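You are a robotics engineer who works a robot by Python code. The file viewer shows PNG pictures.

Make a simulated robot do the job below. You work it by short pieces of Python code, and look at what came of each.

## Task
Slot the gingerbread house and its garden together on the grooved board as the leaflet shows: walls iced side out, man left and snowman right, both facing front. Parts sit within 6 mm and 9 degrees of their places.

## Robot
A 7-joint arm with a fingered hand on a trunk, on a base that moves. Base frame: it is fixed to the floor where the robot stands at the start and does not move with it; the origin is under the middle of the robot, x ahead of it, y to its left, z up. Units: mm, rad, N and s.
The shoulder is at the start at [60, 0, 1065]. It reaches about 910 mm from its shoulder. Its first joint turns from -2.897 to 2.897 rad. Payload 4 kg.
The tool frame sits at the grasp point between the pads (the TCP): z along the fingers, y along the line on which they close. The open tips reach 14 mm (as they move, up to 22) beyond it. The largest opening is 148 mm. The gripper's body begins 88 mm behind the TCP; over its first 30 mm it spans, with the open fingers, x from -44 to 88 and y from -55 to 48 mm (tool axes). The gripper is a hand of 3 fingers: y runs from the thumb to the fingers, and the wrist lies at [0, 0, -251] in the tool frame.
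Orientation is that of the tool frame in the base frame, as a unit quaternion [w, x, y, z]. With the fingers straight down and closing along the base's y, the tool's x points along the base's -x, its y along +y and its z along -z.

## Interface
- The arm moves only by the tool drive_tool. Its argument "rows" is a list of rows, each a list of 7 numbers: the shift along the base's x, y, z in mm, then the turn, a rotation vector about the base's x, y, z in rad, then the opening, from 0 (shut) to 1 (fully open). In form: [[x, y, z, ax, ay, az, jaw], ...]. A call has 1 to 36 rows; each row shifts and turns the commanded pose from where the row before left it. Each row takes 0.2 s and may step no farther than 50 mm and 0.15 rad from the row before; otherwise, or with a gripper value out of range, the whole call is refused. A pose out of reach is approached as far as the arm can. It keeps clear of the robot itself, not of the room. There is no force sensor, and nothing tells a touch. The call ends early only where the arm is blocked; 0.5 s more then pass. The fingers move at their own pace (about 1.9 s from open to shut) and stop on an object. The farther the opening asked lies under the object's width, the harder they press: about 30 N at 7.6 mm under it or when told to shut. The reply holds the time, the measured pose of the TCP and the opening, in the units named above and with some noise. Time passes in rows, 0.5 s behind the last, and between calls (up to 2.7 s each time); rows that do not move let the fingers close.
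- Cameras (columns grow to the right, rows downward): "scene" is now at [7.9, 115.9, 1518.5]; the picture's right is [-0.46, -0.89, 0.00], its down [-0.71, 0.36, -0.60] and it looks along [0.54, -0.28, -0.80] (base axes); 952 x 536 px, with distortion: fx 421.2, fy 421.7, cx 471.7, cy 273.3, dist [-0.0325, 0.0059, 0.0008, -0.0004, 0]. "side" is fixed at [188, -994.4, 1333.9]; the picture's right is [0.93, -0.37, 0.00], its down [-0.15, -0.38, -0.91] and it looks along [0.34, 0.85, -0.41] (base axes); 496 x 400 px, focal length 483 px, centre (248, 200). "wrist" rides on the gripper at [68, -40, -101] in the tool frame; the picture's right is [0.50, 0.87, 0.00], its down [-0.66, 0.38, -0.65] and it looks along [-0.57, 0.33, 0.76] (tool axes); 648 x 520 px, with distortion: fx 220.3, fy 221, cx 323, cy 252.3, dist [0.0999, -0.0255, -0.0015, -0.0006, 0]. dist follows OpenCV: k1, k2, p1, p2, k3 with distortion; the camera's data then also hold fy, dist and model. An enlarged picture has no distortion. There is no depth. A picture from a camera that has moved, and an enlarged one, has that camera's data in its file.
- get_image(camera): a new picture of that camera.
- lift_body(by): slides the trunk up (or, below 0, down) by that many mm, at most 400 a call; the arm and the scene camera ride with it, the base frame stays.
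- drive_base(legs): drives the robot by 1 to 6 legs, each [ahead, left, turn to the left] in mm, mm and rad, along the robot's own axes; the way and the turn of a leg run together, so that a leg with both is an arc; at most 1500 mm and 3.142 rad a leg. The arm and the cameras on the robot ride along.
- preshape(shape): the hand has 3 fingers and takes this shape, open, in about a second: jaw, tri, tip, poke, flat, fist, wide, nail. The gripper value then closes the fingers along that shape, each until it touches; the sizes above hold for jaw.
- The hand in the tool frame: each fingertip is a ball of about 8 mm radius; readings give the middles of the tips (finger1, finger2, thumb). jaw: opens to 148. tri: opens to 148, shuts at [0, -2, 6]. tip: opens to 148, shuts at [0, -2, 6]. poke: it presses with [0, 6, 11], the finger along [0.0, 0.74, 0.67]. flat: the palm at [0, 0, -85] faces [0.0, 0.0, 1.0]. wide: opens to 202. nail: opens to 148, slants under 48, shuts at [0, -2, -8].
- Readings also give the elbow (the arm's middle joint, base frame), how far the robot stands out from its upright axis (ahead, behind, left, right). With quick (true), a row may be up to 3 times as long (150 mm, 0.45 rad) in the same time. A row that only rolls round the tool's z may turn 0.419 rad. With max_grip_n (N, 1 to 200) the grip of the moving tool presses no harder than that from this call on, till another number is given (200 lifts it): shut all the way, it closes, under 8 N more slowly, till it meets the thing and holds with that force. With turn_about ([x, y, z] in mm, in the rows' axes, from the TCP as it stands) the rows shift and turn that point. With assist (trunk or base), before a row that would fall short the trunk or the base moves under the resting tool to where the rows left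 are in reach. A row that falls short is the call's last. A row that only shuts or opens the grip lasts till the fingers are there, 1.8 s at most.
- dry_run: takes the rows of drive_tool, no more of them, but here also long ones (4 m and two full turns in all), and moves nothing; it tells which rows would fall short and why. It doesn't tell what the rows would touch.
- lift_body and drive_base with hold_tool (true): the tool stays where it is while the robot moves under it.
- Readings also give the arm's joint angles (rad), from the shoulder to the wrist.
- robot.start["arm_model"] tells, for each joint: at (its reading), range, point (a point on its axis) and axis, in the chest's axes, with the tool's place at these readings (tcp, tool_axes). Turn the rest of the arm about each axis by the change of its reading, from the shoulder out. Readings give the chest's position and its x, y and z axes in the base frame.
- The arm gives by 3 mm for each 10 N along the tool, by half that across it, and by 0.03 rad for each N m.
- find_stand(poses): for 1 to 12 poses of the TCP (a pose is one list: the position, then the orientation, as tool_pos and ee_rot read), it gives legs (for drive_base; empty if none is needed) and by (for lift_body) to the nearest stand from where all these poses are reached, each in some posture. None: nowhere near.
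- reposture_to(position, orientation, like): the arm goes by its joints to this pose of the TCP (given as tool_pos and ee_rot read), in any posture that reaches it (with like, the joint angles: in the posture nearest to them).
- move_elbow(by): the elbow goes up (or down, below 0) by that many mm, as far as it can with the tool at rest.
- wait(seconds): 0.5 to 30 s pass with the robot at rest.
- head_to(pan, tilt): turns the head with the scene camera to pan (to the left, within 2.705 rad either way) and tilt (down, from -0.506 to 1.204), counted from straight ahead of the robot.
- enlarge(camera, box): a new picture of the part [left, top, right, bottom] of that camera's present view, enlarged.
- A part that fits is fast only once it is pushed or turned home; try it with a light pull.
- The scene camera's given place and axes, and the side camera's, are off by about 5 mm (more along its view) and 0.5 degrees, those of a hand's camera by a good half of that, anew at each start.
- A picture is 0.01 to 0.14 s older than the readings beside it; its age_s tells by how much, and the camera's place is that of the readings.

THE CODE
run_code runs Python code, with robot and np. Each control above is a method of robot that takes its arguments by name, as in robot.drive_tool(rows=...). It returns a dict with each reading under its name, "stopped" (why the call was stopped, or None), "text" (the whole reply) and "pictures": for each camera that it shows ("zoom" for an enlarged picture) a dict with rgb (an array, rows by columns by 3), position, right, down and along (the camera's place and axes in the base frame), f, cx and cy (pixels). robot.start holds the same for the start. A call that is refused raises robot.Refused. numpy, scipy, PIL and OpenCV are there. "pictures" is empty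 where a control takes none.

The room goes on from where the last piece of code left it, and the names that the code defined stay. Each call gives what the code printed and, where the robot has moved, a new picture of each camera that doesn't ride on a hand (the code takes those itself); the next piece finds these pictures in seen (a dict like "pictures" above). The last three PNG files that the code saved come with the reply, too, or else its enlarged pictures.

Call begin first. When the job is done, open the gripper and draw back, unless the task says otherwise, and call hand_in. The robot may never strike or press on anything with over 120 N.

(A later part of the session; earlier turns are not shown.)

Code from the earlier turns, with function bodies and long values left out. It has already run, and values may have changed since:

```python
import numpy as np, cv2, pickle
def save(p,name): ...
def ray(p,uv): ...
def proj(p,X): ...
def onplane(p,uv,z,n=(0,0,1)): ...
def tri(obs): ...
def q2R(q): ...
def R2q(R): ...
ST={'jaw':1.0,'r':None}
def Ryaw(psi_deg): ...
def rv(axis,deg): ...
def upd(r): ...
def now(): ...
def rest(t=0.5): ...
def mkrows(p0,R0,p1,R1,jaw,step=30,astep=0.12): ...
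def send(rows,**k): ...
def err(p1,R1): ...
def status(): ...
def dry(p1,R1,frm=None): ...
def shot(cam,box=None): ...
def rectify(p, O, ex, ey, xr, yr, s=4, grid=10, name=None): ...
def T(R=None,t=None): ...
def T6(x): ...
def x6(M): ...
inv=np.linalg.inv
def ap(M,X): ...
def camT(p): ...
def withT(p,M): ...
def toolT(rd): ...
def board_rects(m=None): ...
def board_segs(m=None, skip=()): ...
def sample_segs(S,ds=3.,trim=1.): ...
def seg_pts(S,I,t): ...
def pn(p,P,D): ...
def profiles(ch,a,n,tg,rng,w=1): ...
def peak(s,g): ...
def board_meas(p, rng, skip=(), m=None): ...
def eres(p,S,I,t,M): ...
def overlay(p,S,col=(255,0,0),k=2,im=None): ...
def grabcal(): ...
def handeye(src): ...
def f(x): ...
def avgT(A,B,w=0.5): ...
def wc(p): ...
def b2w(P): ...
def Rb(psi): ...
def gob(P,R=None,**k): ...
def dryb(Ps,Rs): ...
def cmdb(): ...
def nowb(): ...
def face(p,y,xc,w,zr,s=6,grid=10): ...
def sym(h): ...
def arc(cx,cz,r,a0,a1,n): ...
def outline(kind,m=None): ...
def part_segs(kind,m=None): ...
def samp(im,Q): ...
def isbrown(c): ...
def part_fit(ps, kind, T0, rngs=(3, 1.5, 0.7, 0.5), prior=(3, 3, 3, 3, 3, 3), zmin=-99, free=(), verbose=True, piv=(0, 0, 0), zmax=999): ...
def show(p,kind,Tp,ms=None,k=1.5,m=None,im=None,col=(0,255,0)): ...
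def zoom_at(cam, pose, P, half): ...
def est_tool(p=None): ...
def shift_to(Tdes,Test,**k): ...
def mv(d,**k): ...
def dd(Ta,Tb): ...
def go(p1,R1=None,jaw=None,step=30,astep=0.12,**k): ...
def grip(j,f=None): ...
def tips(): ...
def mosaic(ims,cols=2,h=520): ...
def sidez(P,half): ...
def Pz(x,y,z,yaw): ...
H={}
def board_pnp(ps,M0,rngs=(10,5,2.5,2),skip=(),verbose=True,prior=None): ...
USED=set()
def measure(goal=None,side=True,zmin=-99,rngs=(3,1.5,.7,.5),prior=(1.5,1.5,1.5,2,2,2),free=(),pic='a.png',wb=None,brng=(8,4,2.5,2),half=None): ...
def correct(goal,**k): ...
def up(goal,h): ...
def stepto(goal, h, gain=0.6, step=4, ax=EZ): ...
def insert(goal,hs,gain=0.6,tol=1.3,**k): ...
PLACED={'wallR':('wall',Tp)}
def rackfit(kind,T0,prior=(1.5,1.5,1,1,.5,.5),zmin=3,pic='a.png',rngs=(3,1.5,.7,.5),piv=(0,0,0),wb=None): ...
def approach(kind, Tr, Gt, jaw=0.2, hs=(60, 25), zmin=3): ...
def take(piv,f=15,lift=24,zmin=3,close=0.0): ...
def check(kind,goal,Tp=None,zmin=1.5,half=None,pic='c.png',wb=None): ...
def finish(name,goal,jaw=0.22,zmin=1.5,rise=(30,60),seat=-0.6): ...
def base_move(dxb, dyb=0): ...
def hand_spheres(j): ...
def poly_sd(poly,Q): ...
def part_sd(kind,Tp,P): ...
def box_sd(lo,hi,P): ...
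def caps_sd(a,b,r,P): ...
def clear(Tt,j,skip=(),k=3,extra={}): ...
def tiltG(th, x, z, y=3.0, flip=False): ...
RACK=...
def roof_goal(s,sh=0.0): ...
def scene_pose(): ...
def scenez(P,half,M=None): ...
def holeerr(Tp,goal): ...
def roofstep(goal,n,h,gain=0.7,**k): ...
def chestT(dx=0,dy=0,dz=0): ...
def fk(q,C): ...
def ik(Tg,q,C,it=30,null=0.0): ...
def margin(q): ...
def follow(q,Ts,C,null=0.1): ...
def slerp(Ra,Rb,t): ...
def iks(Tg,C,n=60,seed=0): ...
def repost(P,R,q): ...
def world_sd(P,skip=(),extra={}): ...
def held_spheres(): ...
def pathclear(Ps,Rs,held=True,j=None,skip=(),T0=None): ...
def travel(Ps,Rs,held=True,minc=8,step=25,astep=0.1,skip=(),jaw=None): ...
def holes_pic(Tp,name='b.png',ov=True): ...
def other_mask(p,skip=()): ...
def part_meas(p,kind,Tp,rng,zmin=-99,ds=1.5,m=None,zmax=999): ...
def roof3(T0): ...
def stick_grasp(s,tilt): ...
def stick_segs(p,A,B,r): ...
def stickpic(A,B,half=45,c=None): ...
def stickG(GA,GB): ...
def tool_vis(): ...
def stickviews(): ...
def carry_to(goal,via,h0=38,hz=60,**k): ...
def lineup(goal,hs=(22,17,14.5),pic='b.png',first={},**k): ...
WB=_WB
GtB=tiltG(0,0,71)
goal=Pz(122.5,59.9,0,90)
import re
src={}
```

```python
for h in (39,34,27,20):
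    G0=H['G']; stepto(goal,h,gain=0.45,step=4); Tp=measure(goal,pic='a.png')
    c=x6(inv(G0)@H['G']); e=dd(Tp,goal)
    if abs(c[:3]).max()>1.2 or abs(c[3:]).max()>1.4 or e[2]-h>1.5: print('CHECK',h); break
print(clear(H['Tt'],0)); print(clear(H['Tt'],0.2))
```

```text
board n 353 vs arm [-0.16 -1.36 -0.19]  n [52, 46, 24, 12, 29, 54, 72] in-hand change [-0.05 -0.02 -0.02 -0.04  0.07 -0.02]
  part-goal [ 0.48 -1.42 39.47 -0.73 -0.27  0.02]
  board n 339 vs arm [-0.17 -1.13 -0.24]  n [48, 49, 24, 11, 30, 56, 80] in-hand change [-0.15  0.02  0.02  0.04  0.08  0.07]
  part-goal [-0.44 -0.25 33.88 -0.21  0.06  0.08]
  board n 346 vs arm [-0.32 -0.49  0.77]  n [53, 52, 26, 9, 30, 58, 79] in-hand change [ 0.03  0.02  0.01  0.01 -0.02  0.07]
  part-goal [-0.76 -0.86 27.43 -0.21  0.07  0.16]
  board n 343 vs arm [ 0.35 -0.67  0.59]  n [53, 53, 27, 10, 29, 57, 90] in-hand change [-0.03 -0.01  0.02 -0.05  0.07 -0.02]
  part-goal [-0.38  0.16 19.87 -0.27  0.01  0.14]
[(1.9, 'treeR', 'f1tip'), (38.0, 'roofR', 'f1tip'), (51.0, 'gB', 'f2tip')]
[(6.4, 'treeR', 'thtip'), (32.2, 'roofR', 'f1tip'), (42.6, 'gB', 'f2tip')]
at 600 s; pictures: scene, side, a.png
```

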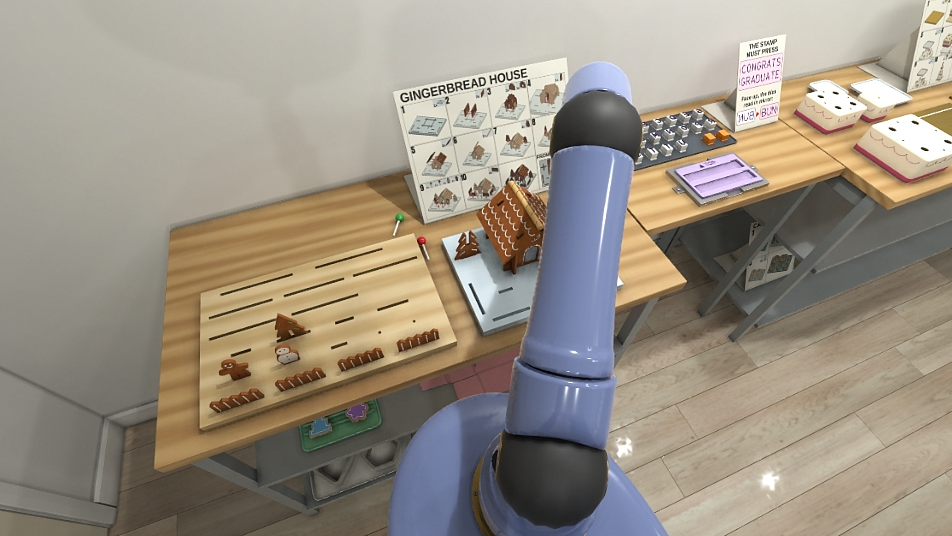

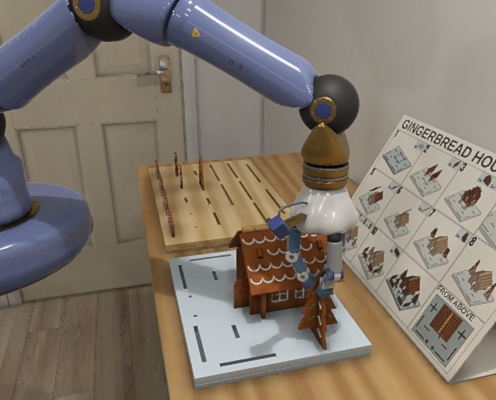

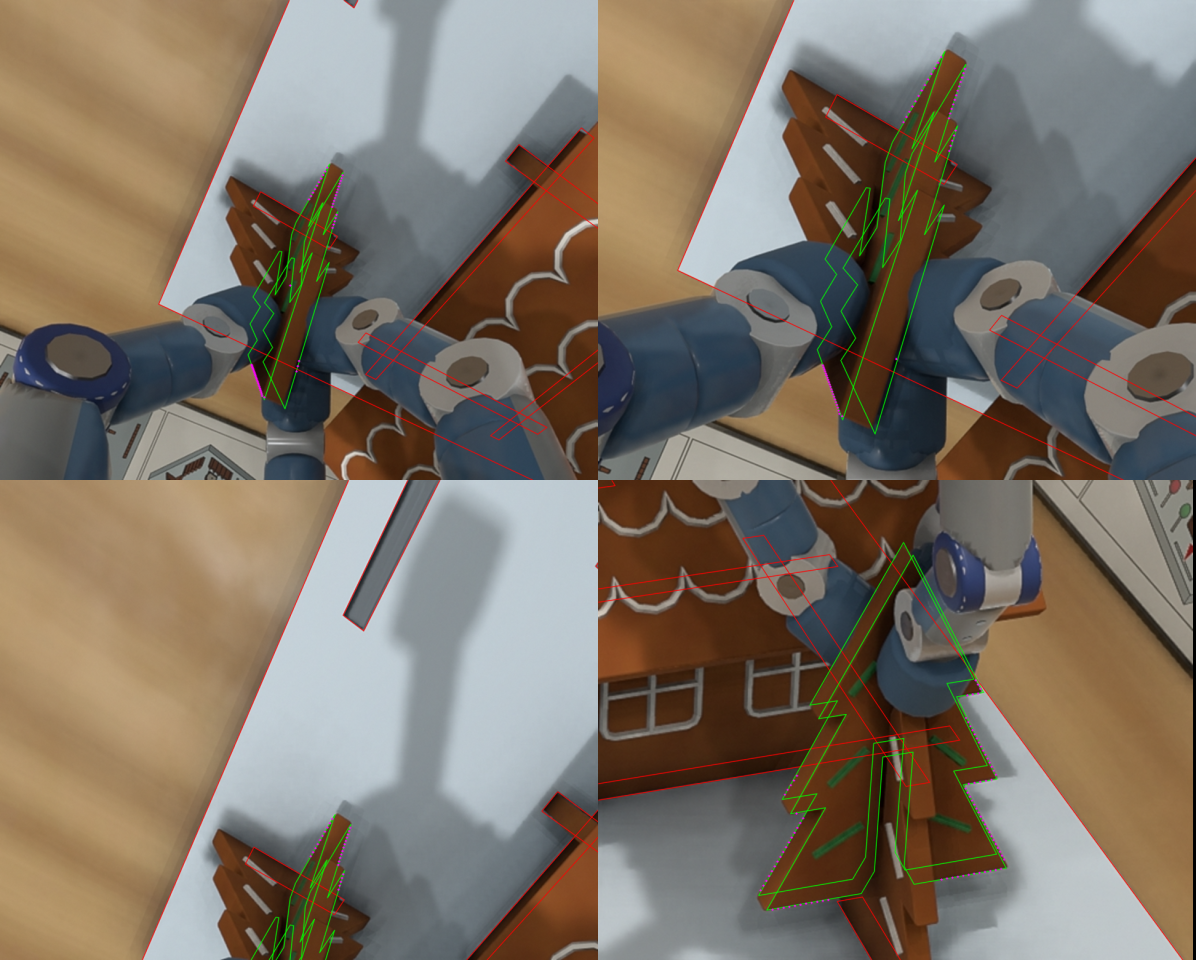

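```python
stepto(goal,18,gain=0.4,step=3); measure(goal,pic=None)
print(clear(H['Tt'],0))
grip(0.1); rest(); grip(0.2); rest(); tips()
mv([0,0,20],step=8); mv([0,0,40]); rest()
Tp=check('treeB',goal,zmin=-99)
```

```text
board n 345 vs arm [-0.7  -0.04 -0.01]  n [51, 56, 28, 7, 31, 54, 88] in-hand change [-0.28  0.01  0.    0.13  0.28 -0.02]
  part-goal [-0.69 -1.06 18.39 -0.53  0.14  0.11]
[(0.6, 'treeR', 'f2tip'), (36.9, 'roofR', 'f1tip'), (50.1, 'gB', 'f2tip')]
w 29.7 [[19.6, 11.1, 5.9], [-19.9, 11.6, 6.1], [-0.2, -23.9, 6.4]]
  FINAL treeB [ 0.65  0.65  0.37 -0.03  0.02 -1.23] n [68, 56, 68, 35, 37, 67, 118]
at 606 s; pictures: scene, side, c.png
```

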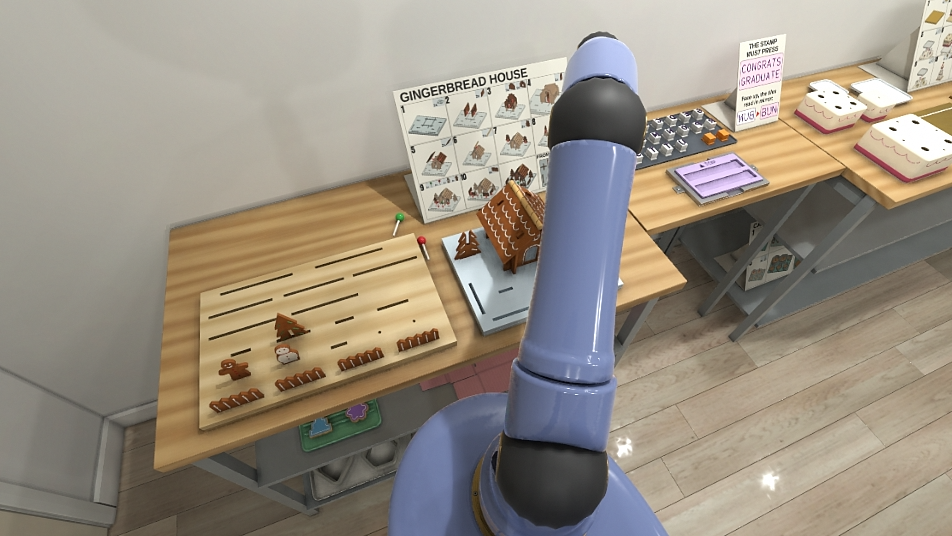

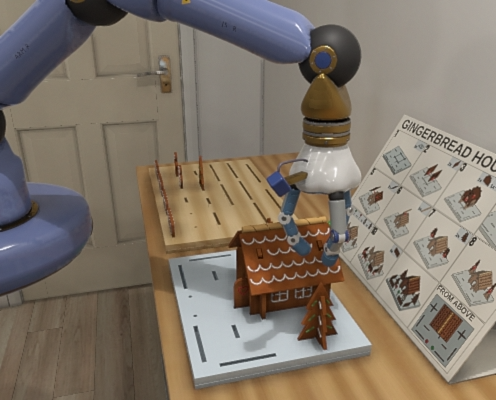

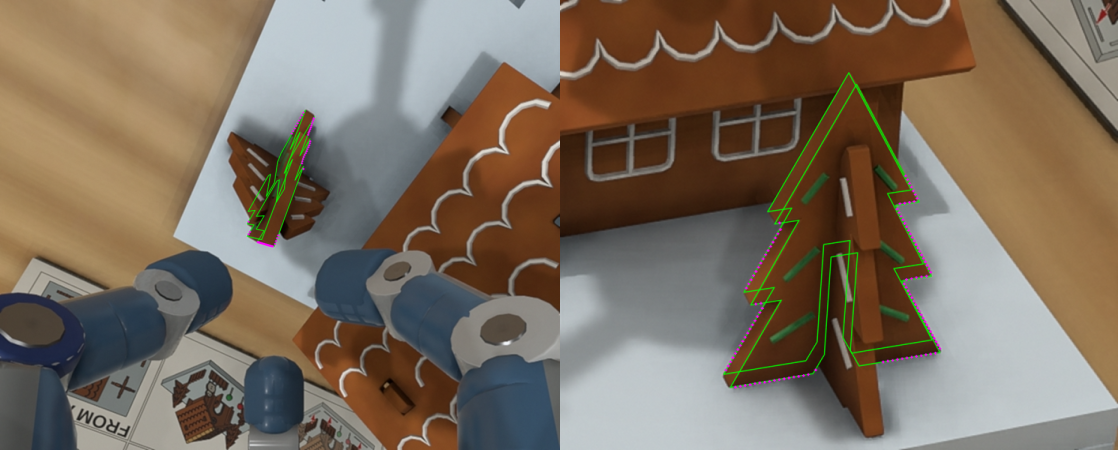

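```python
PLACED['treeRB']=('treeB',Tp)
ST['mask']=None
C=cmdb(); print(x6(C)); print(RACK['B1'][1][:3,3])
des=RACK['B1'][1]@GtB
Ps=[np.array([C[0,3],C[1,3],200.]),np.array([60,-20,210.]),np.array([-200,-20,200.]),des[:3,3]+[0,0,100]]
Rs=[C[:3,:3],Ryaw(160),Ryaw(120),des[:3,:3]]
travel(Ps,Rs,held=False,jaw=0.2)
approach('treeB',RACK['B1'][1],GtB,hs=(65,40),zmin=15)
```

```text
[ 117.33   56.42  151.65 -124.52  126.93   -2.3 ]
[-510.   -6.  -12.]
  path [(57.3, 'treeRB', 'thtip', 0.25), (74.4, 'ridge', 'f1tip', 1.0), (60.3, 'ridge', 'f2tip', 0.24), (70.0, 'B1', 'thtip', 1.0)] every row is in reach
  rackfit n [100, 99, 59] part [ 0.55  0.78 -0.18  0.1  -0.08  0.05]
  above [-0.71 -0.41 39.04  0.02 -0.03  0.26]
  rackfit n [103, 98, 20] part [-1.    1.41 -0.34  0.19  0.01  0.15]
  at [-1.12  0.9   0.59 -0.38  0.15 -0.22]
  rackfit n [99, 97, 21] part [ 1.03  0.66 -0.16  0.27 -0.22  0.22]
  at [ 0.62 -0.34 -0.31  0.02 -0.02 -0.25]
at 620 s; pictures: scene, side, a.png
```

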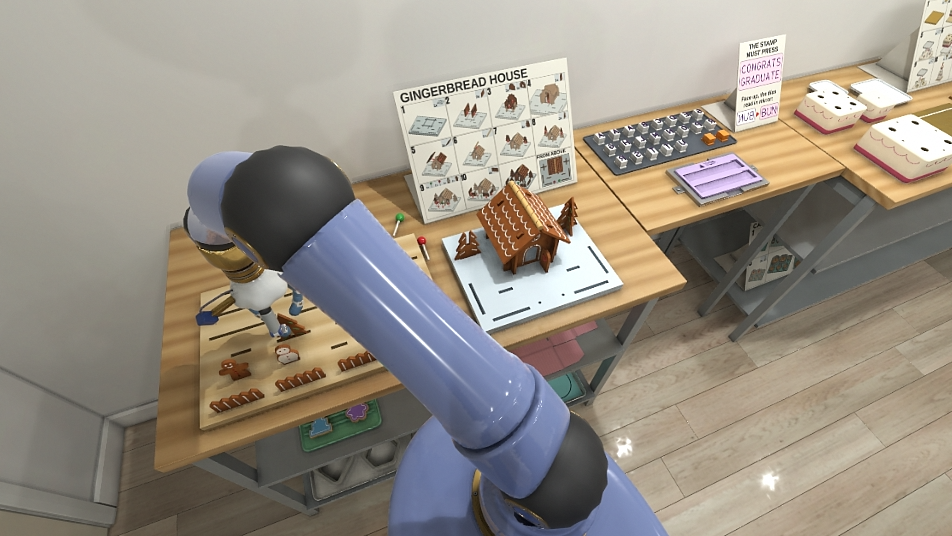

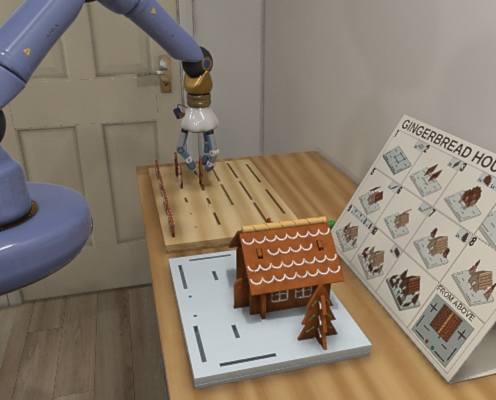

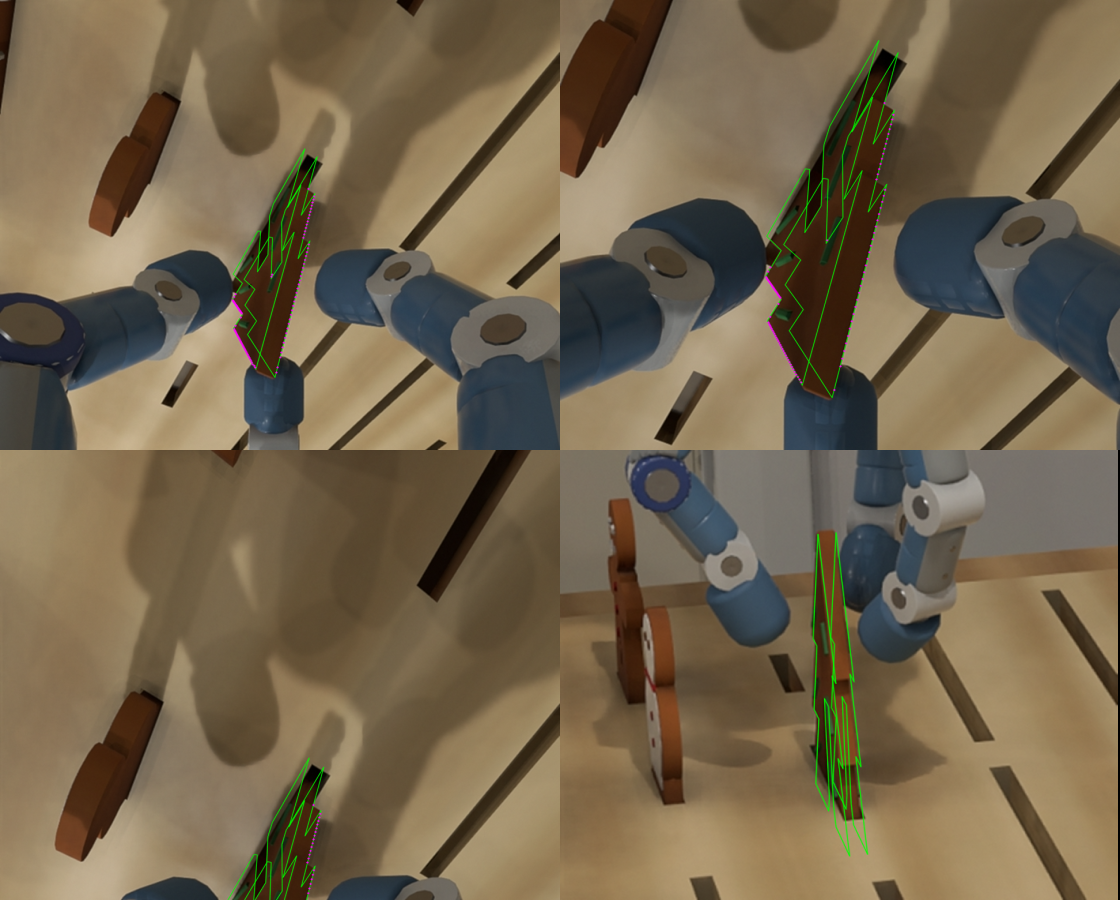

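```python
take((0,0,71),f=12,zmin=15)
print(x6(H['G']), x6(inv(GtB)))
print(x6(PLACED['treeL'][1]))
```

```text
w 7.8 [[7.0, 5.5, 3.5], [-6.0, 4.6, 4.4], [0.1, -10.5, 6.2]]
  rackfit n [60, 57, 20] part [ 1.06  0.86  0.69  0.89 -0.06  0.07]
w 7.2 [[6.2, 4.4, 4.2], [-6.3, 4.4, 4.1], [0.4, -12.2, 6.6]]
  rackfit n [98, 110, 70] part [-1.35  0.91  0.29  1.75  0.74  0.02]
[   0.92   -0.91   75.71   -0.84 -179.46    4.52] [ -0.  -3.  77.   0. 180.   0.]
[-121.47   60.45    0.25    0.15   -0.1    -0.24]
at 626 s; pictures: scene, side, a.png
```

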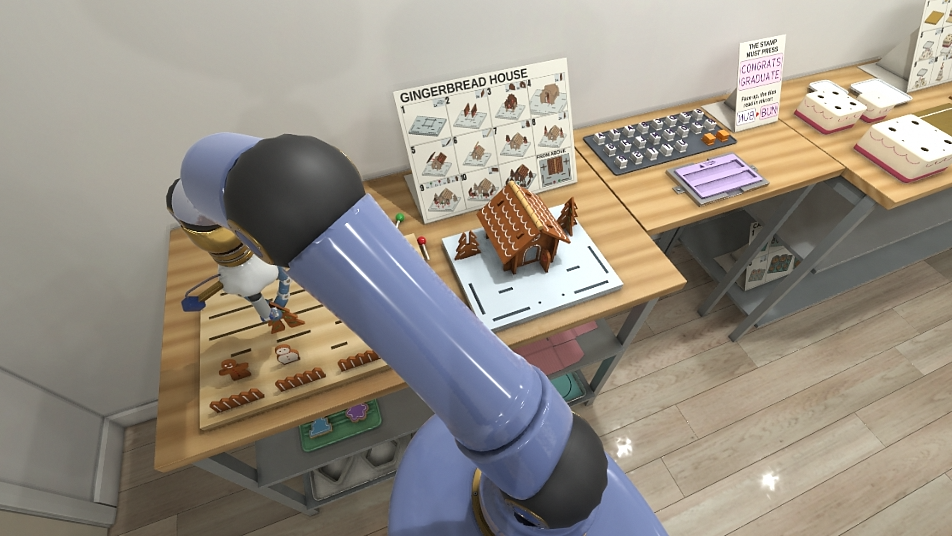

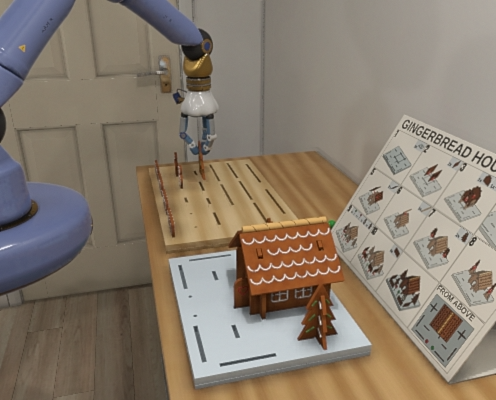

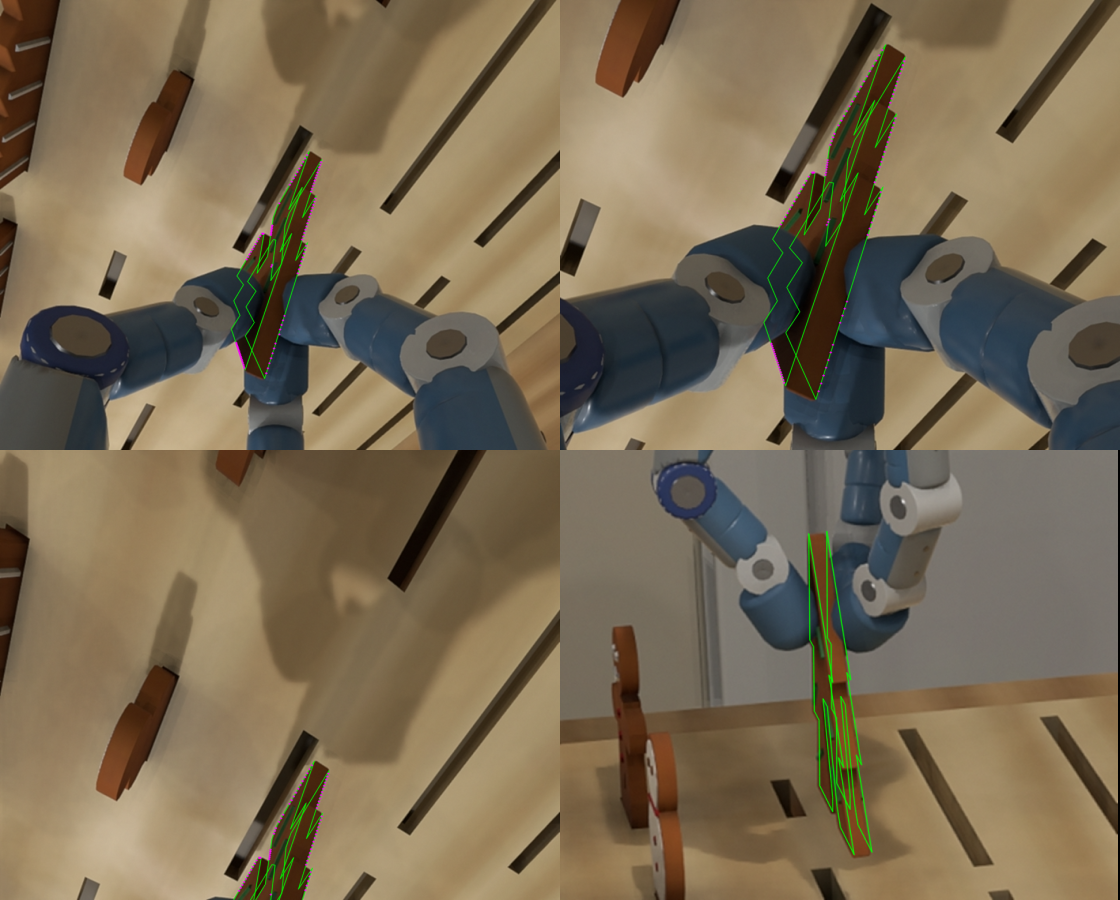

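```python
del RACK['B1']
goal=Pz(-121.6,60.3,0,90)
carry_to(goal,[(-450,10,180,100),(-260,40,190,150)],h0=100,hz=15,step=20)
ST['mask']=(); ST['scene']=True
measure(goal,side=False,pic='a.png',brng=(12,6,3,2))
save(show(H['ps'][-1],'treeB',H['Tp'],k=2),'b.png')
```

```text
path [(40.5, 'rack', 'HELD', 0.17), (66.3, 'snow', 'HELD', 0.2), (88.1, 'snow', 'HELD', 0.06), (37.1, 'treeL', 'HELD', 0.91), (23.1, 'treeL', 'HELD', 1.0)] every row is in reach
  board n 440 vs arm [-0.26 -0.22 -0.21]  n [61, 74, 41, 28, 22, 57, 112] in-hand change [-0.2   0.18  0.42  0.14  0.1   0.26]
  part-goal [  0.52   4.18 101.77  -0.22  -0.09   0.24]
at 634 s; pictures: scene, side, a.png, b.png
```

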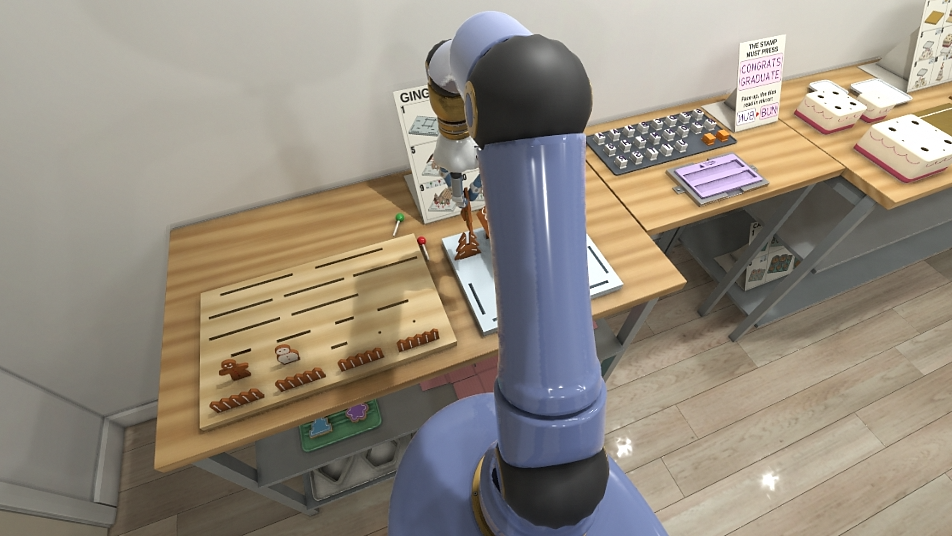

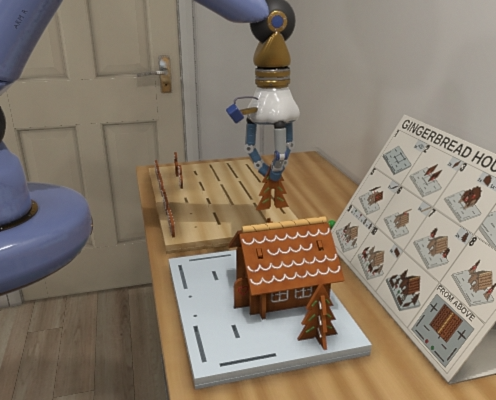

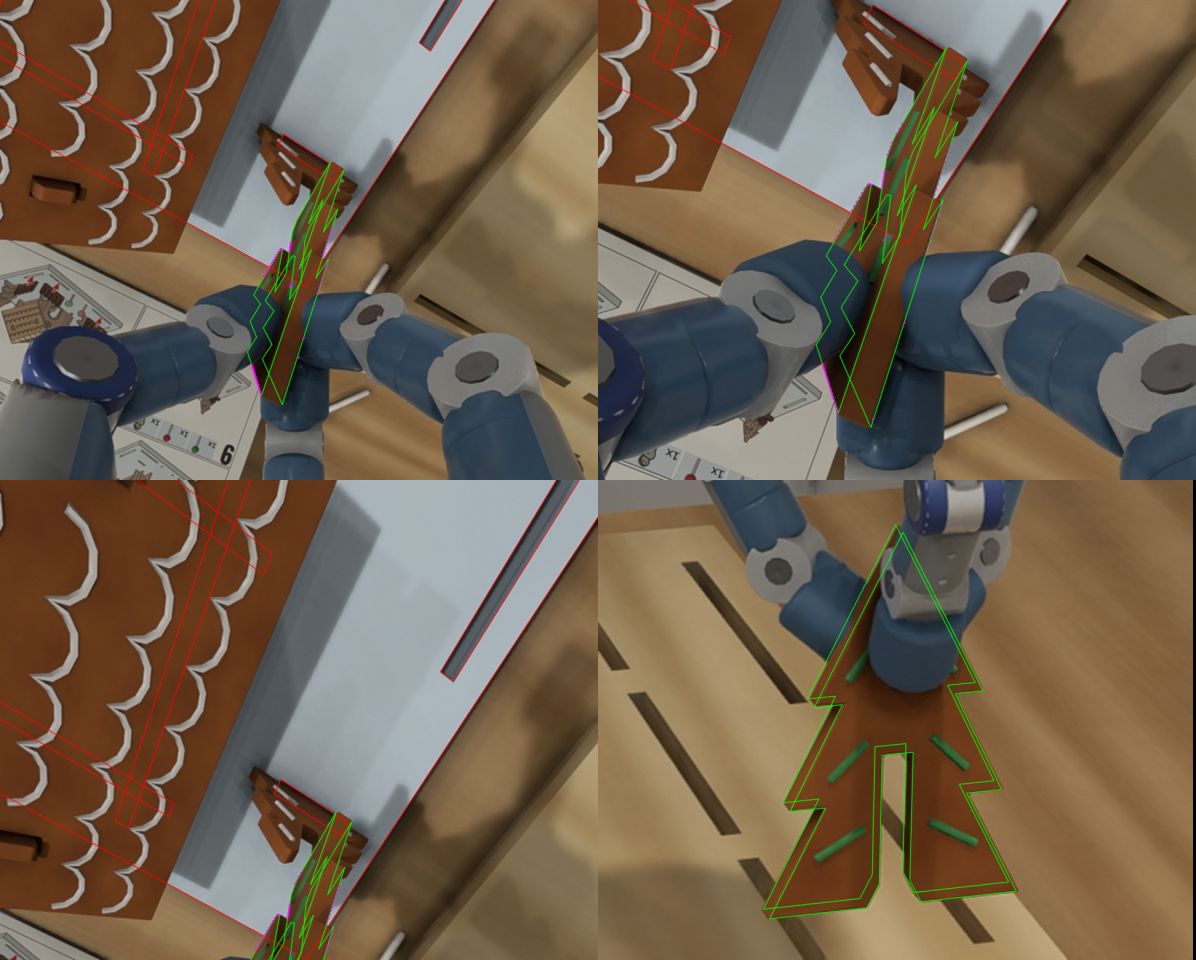

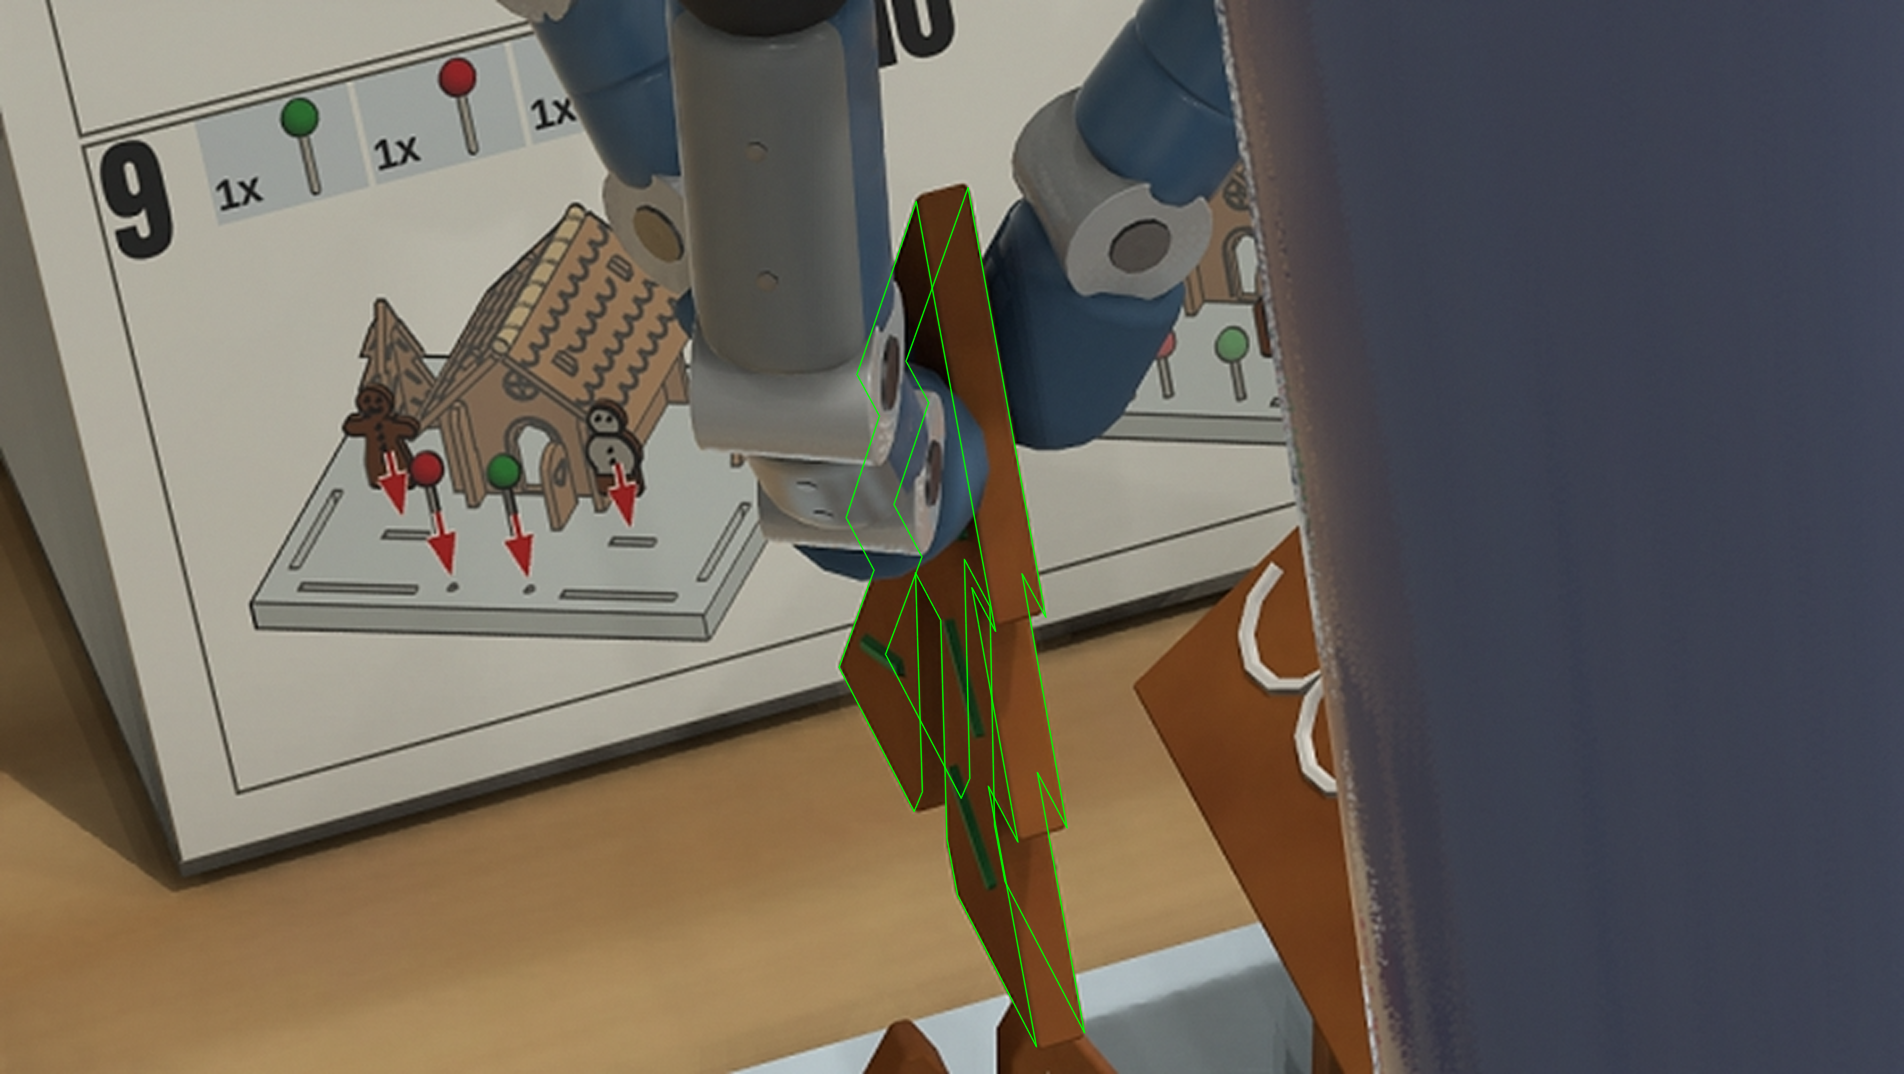

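```python
stepto(goal,88,gain=0.85,step=5); measure(goal,side=True,pic=None)
for h in (81,68,54,43):
    G0=H['G']; stepto(goal,h,gain=0.5,step=5); Tp=measure(goal,side=h>70,pic='a.png' if h==43 else None)
    c=x6(inv(G0)@H['G'])
    if abs(c[:3]).max()>1.2 or abs(c[3:]).max()>1.2: print('CHECK',h); break
save(show(H['ps'][-1],'treeB',H['Tp'],k=1),'b.png')
print(clear(H['Tt'],0))
```

```text
board n 412 vs arm [-1.81 -1.47 -0.47]  n [66, 71, 41, 32, 22, 56, 94, 185] in-hand change [ 0.68  0.08 -0.54 -0.12 -0.03 -0.17]
  part-goal [-0.13  0.75 87.28 -0.02 -0.29  0.02]
  board n 412 vs arm [-0.66 -0.42 -0.71]  n [61, 72, 40, 29, 21, 54, 58, 188] in-hand change [-0.15  0.01 -0.18 -0.04  0.24  0.01]
  part-goal [ 0.45  1.63 81.19 -0.13  0.16  0.04]
  board n 399 vs arm [-0.82 -1.05 -0.34]  n [54, 62, 33, 20, 22, 52, 73] in-hand change [-0.53  0.04  0.02  0.22  0.12  0.  ]
  part-goal [ 1.07 -1.08 67.1  -0.29  0.41  0.05]
  board n 384 vs arm [-1.52 -1.61 -0.19]  n [56, 56, 29, 17, 24, 49, 36] in-hand change [-0.2  -0.04  0.1  -0.19  0.31  0.04]
  part-goal [-0.   -1.4  54.21 -0.31 -0.34  0.08]
  board n 345 vs arm [ 0.66 -2.26 -1.02]  n [44, 42, 19, 11, 22, 48, 35] in-hand change [ 0.83  0.44  0.1  -0.15 -0.02  0.64]
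  part-goal [-0.2   0.71 42.33  0.12  0.28  0.66]
[(25.6, 'treeL', 'f1tip'), (56.9, 'roofL', 'thtip'), (67.5, 'gB', 'thmid')]
at 641 s; pictures: scene, side, a.png, b.png
```

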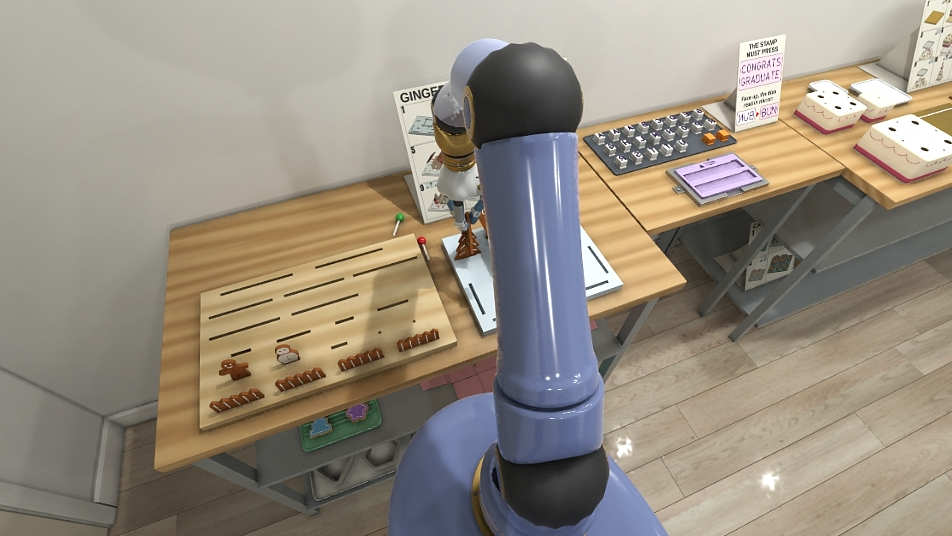

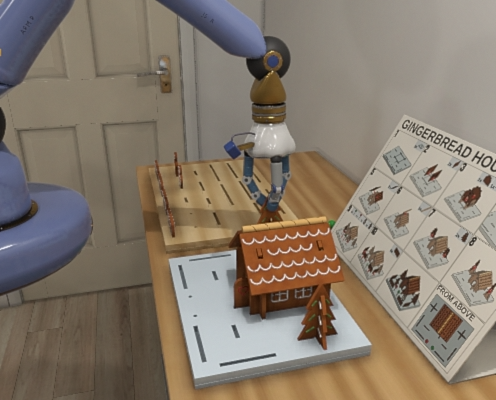

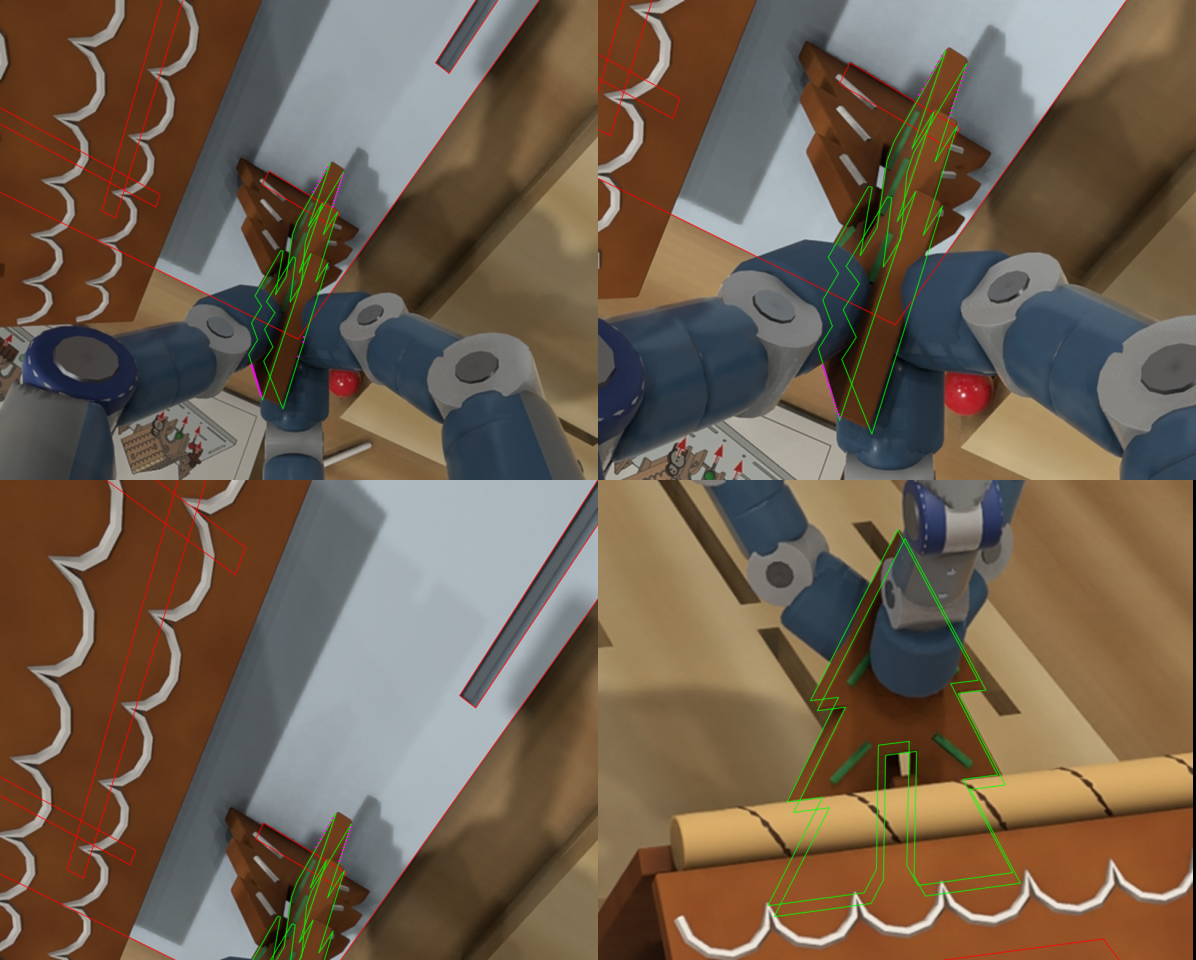

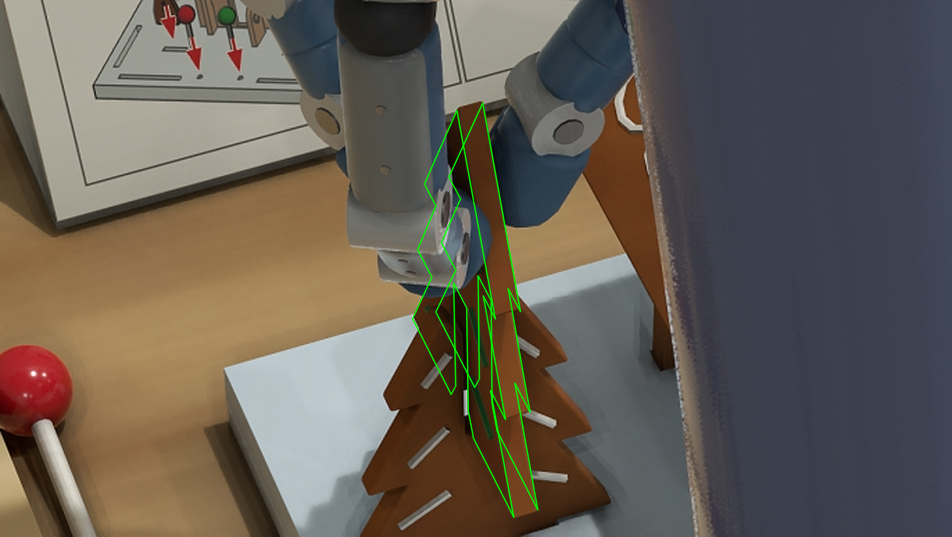

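```python
okk=True
for h in (38,33,26,21,18.5):
    G0=H['G']; stepto(goal,h,gain=0.35,step=4); Tp=measure(goal,side=False,pic='a.png',prior=(1,1,1,1,1,1))
    c=x6(inv(G0)@H['G']); e=dd(Tp,goal)
    if abs(c[:3]).max()>1.2 or abs(c[3:]).max()>1.4 or e[2]-h>1.8: print('CHECK',h); okk=False; break
save(show(H['ps'][-1],'treeB',H['Tp'],k=1),'b.png')
print(clear(H['Tt'],0))
```

```text
board n 306 vs arm [-1.48 -1.31  1.31]  n [47, 46, 24, 9, 28, 48, 21] in-hand change [-1.05 -0.73  0.45 -0.   -0.2  -0.42]
  part-goal [ 0.17 -0.9  39.15 -0.04 -0.16  0.35]
  board n 264 vs arm [-0.09 -1.34  0.59]  n [51, 48, 24, 11, 29, 50, 22] in-hand change [-0.01 -0.04  0.08 -0.08  0.03 -0.04]
  part-goal [ 0.4  -0.2  32.07 -0.01 -0.16 -0.21]
  board n 279 vs arm [-1.4 -0.4 -0.1]  n [51, 49, 27, 9, 30, 49, 24] in-hand change [-0.19 -0.07  0.46  0.27 -0.43 -0.07]
  part-goal [ 0.27  0.03 27.77  0.17 -0.21 -0.21]
  board n 279 vs arm [-1.62 -0.28  0.18]  n [50, 51, 27, 8, 29, 49, 32] in-hand change [ 0.31  0.06 -0.81 -0.28  0.45 -0.12]
  part-goal [ 0.35  0.35 18.93 -0.03 -0.22 -0.42]
  board n 274 vs arm [-1.19 -1.02  0.4 ]  n [49, 49, 29, 8, 30, 50, 29] in-hand change [-0.18 -0.03  0.05  0.07  0.01 -0.04]
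  part-goal [ 0.36  0.32 18.68 -0.1  -0.22  0.07]
[(1.9, 'treeL', 'f1tip'), (40.9, 'roofL', 'thtip'), (54.3, 'gB', 'thprox')]
at 647 s; pictures: scene, side, a.png, b.png
```

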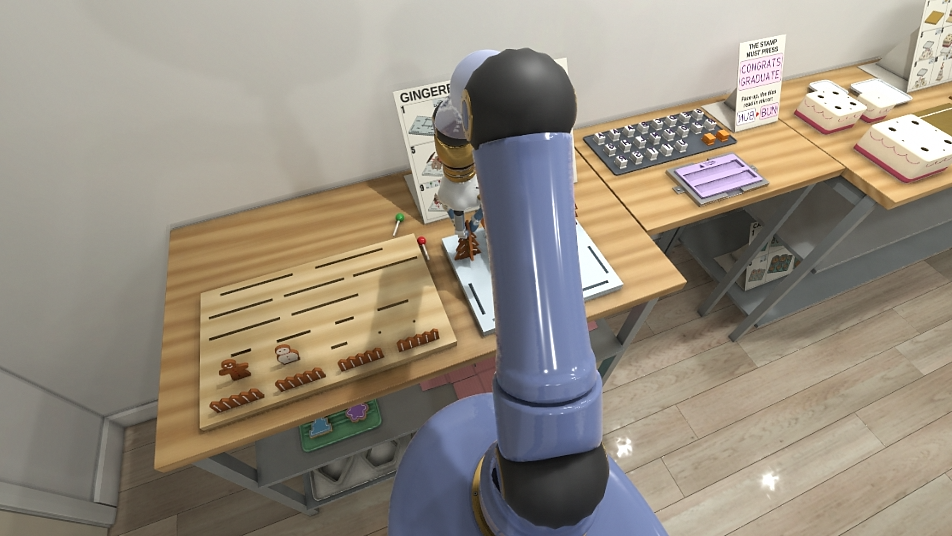

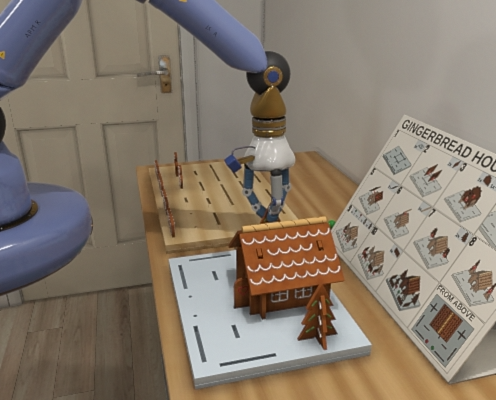

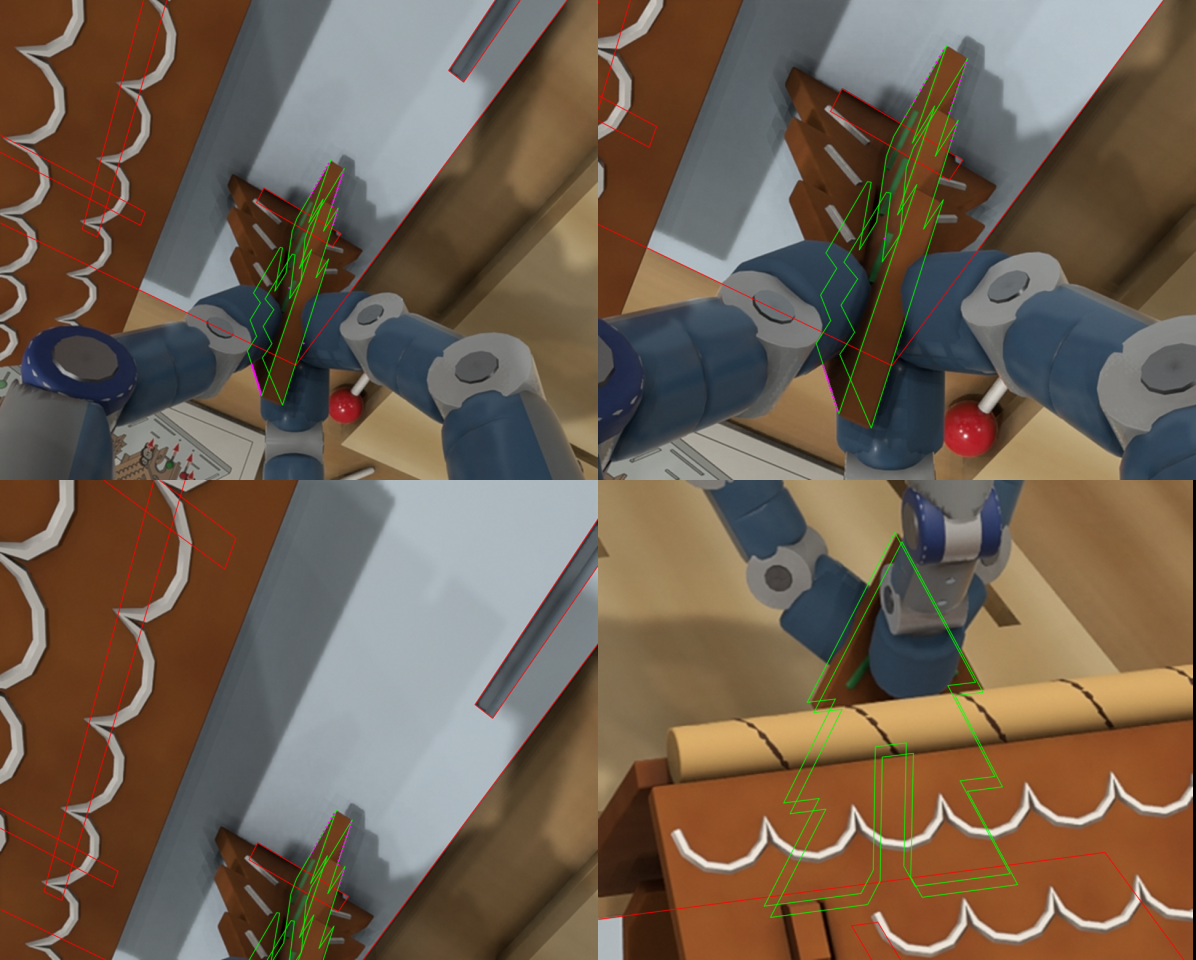

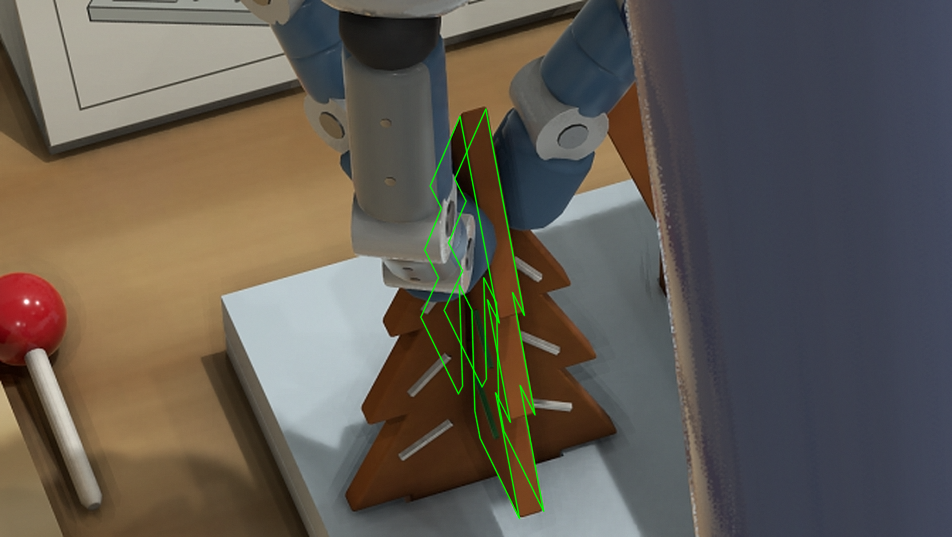

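```python
grip(0.1); rest(); grip(0.2); rest(); tips()
mv([0,0,20],step=8); mv([0,0,30]); rest()
ps=[wc(shot('wrist',b)) for b in WB]; M,bm=board_pnp(ps,camT(ps[0]),skip=USED,verbose=False)
ps=[withT(p,M) for p in ps]+[scenez([-121.5,60,45],60)]
Tp,m,ms=part_fit(ps,'treeB',goal,verbose=False); print('FINAL',dd(Tp,goal),[len(a[0]) for a in ms])
save(mosaic([show(ps[0],'treeB',Tp,ms[0]),show(ps[-1],'treeB',Tp,ms[-1])],h=450),'c.png')
PLACED['treeLB']=('treeB',Tp)
```

```text
w 29.6 [[18.9, 11.1, 6.3], [-20.4, 10.8, 5.8], [-0.1, -22.4, 6.1]]
FINAL [ 0.23 -1.1   0.78 -0.18 -0.01  0.06] [67, 53, 68, 33, 47, 68, 57]
at 652 s; pictures: scene, side, c.png
```

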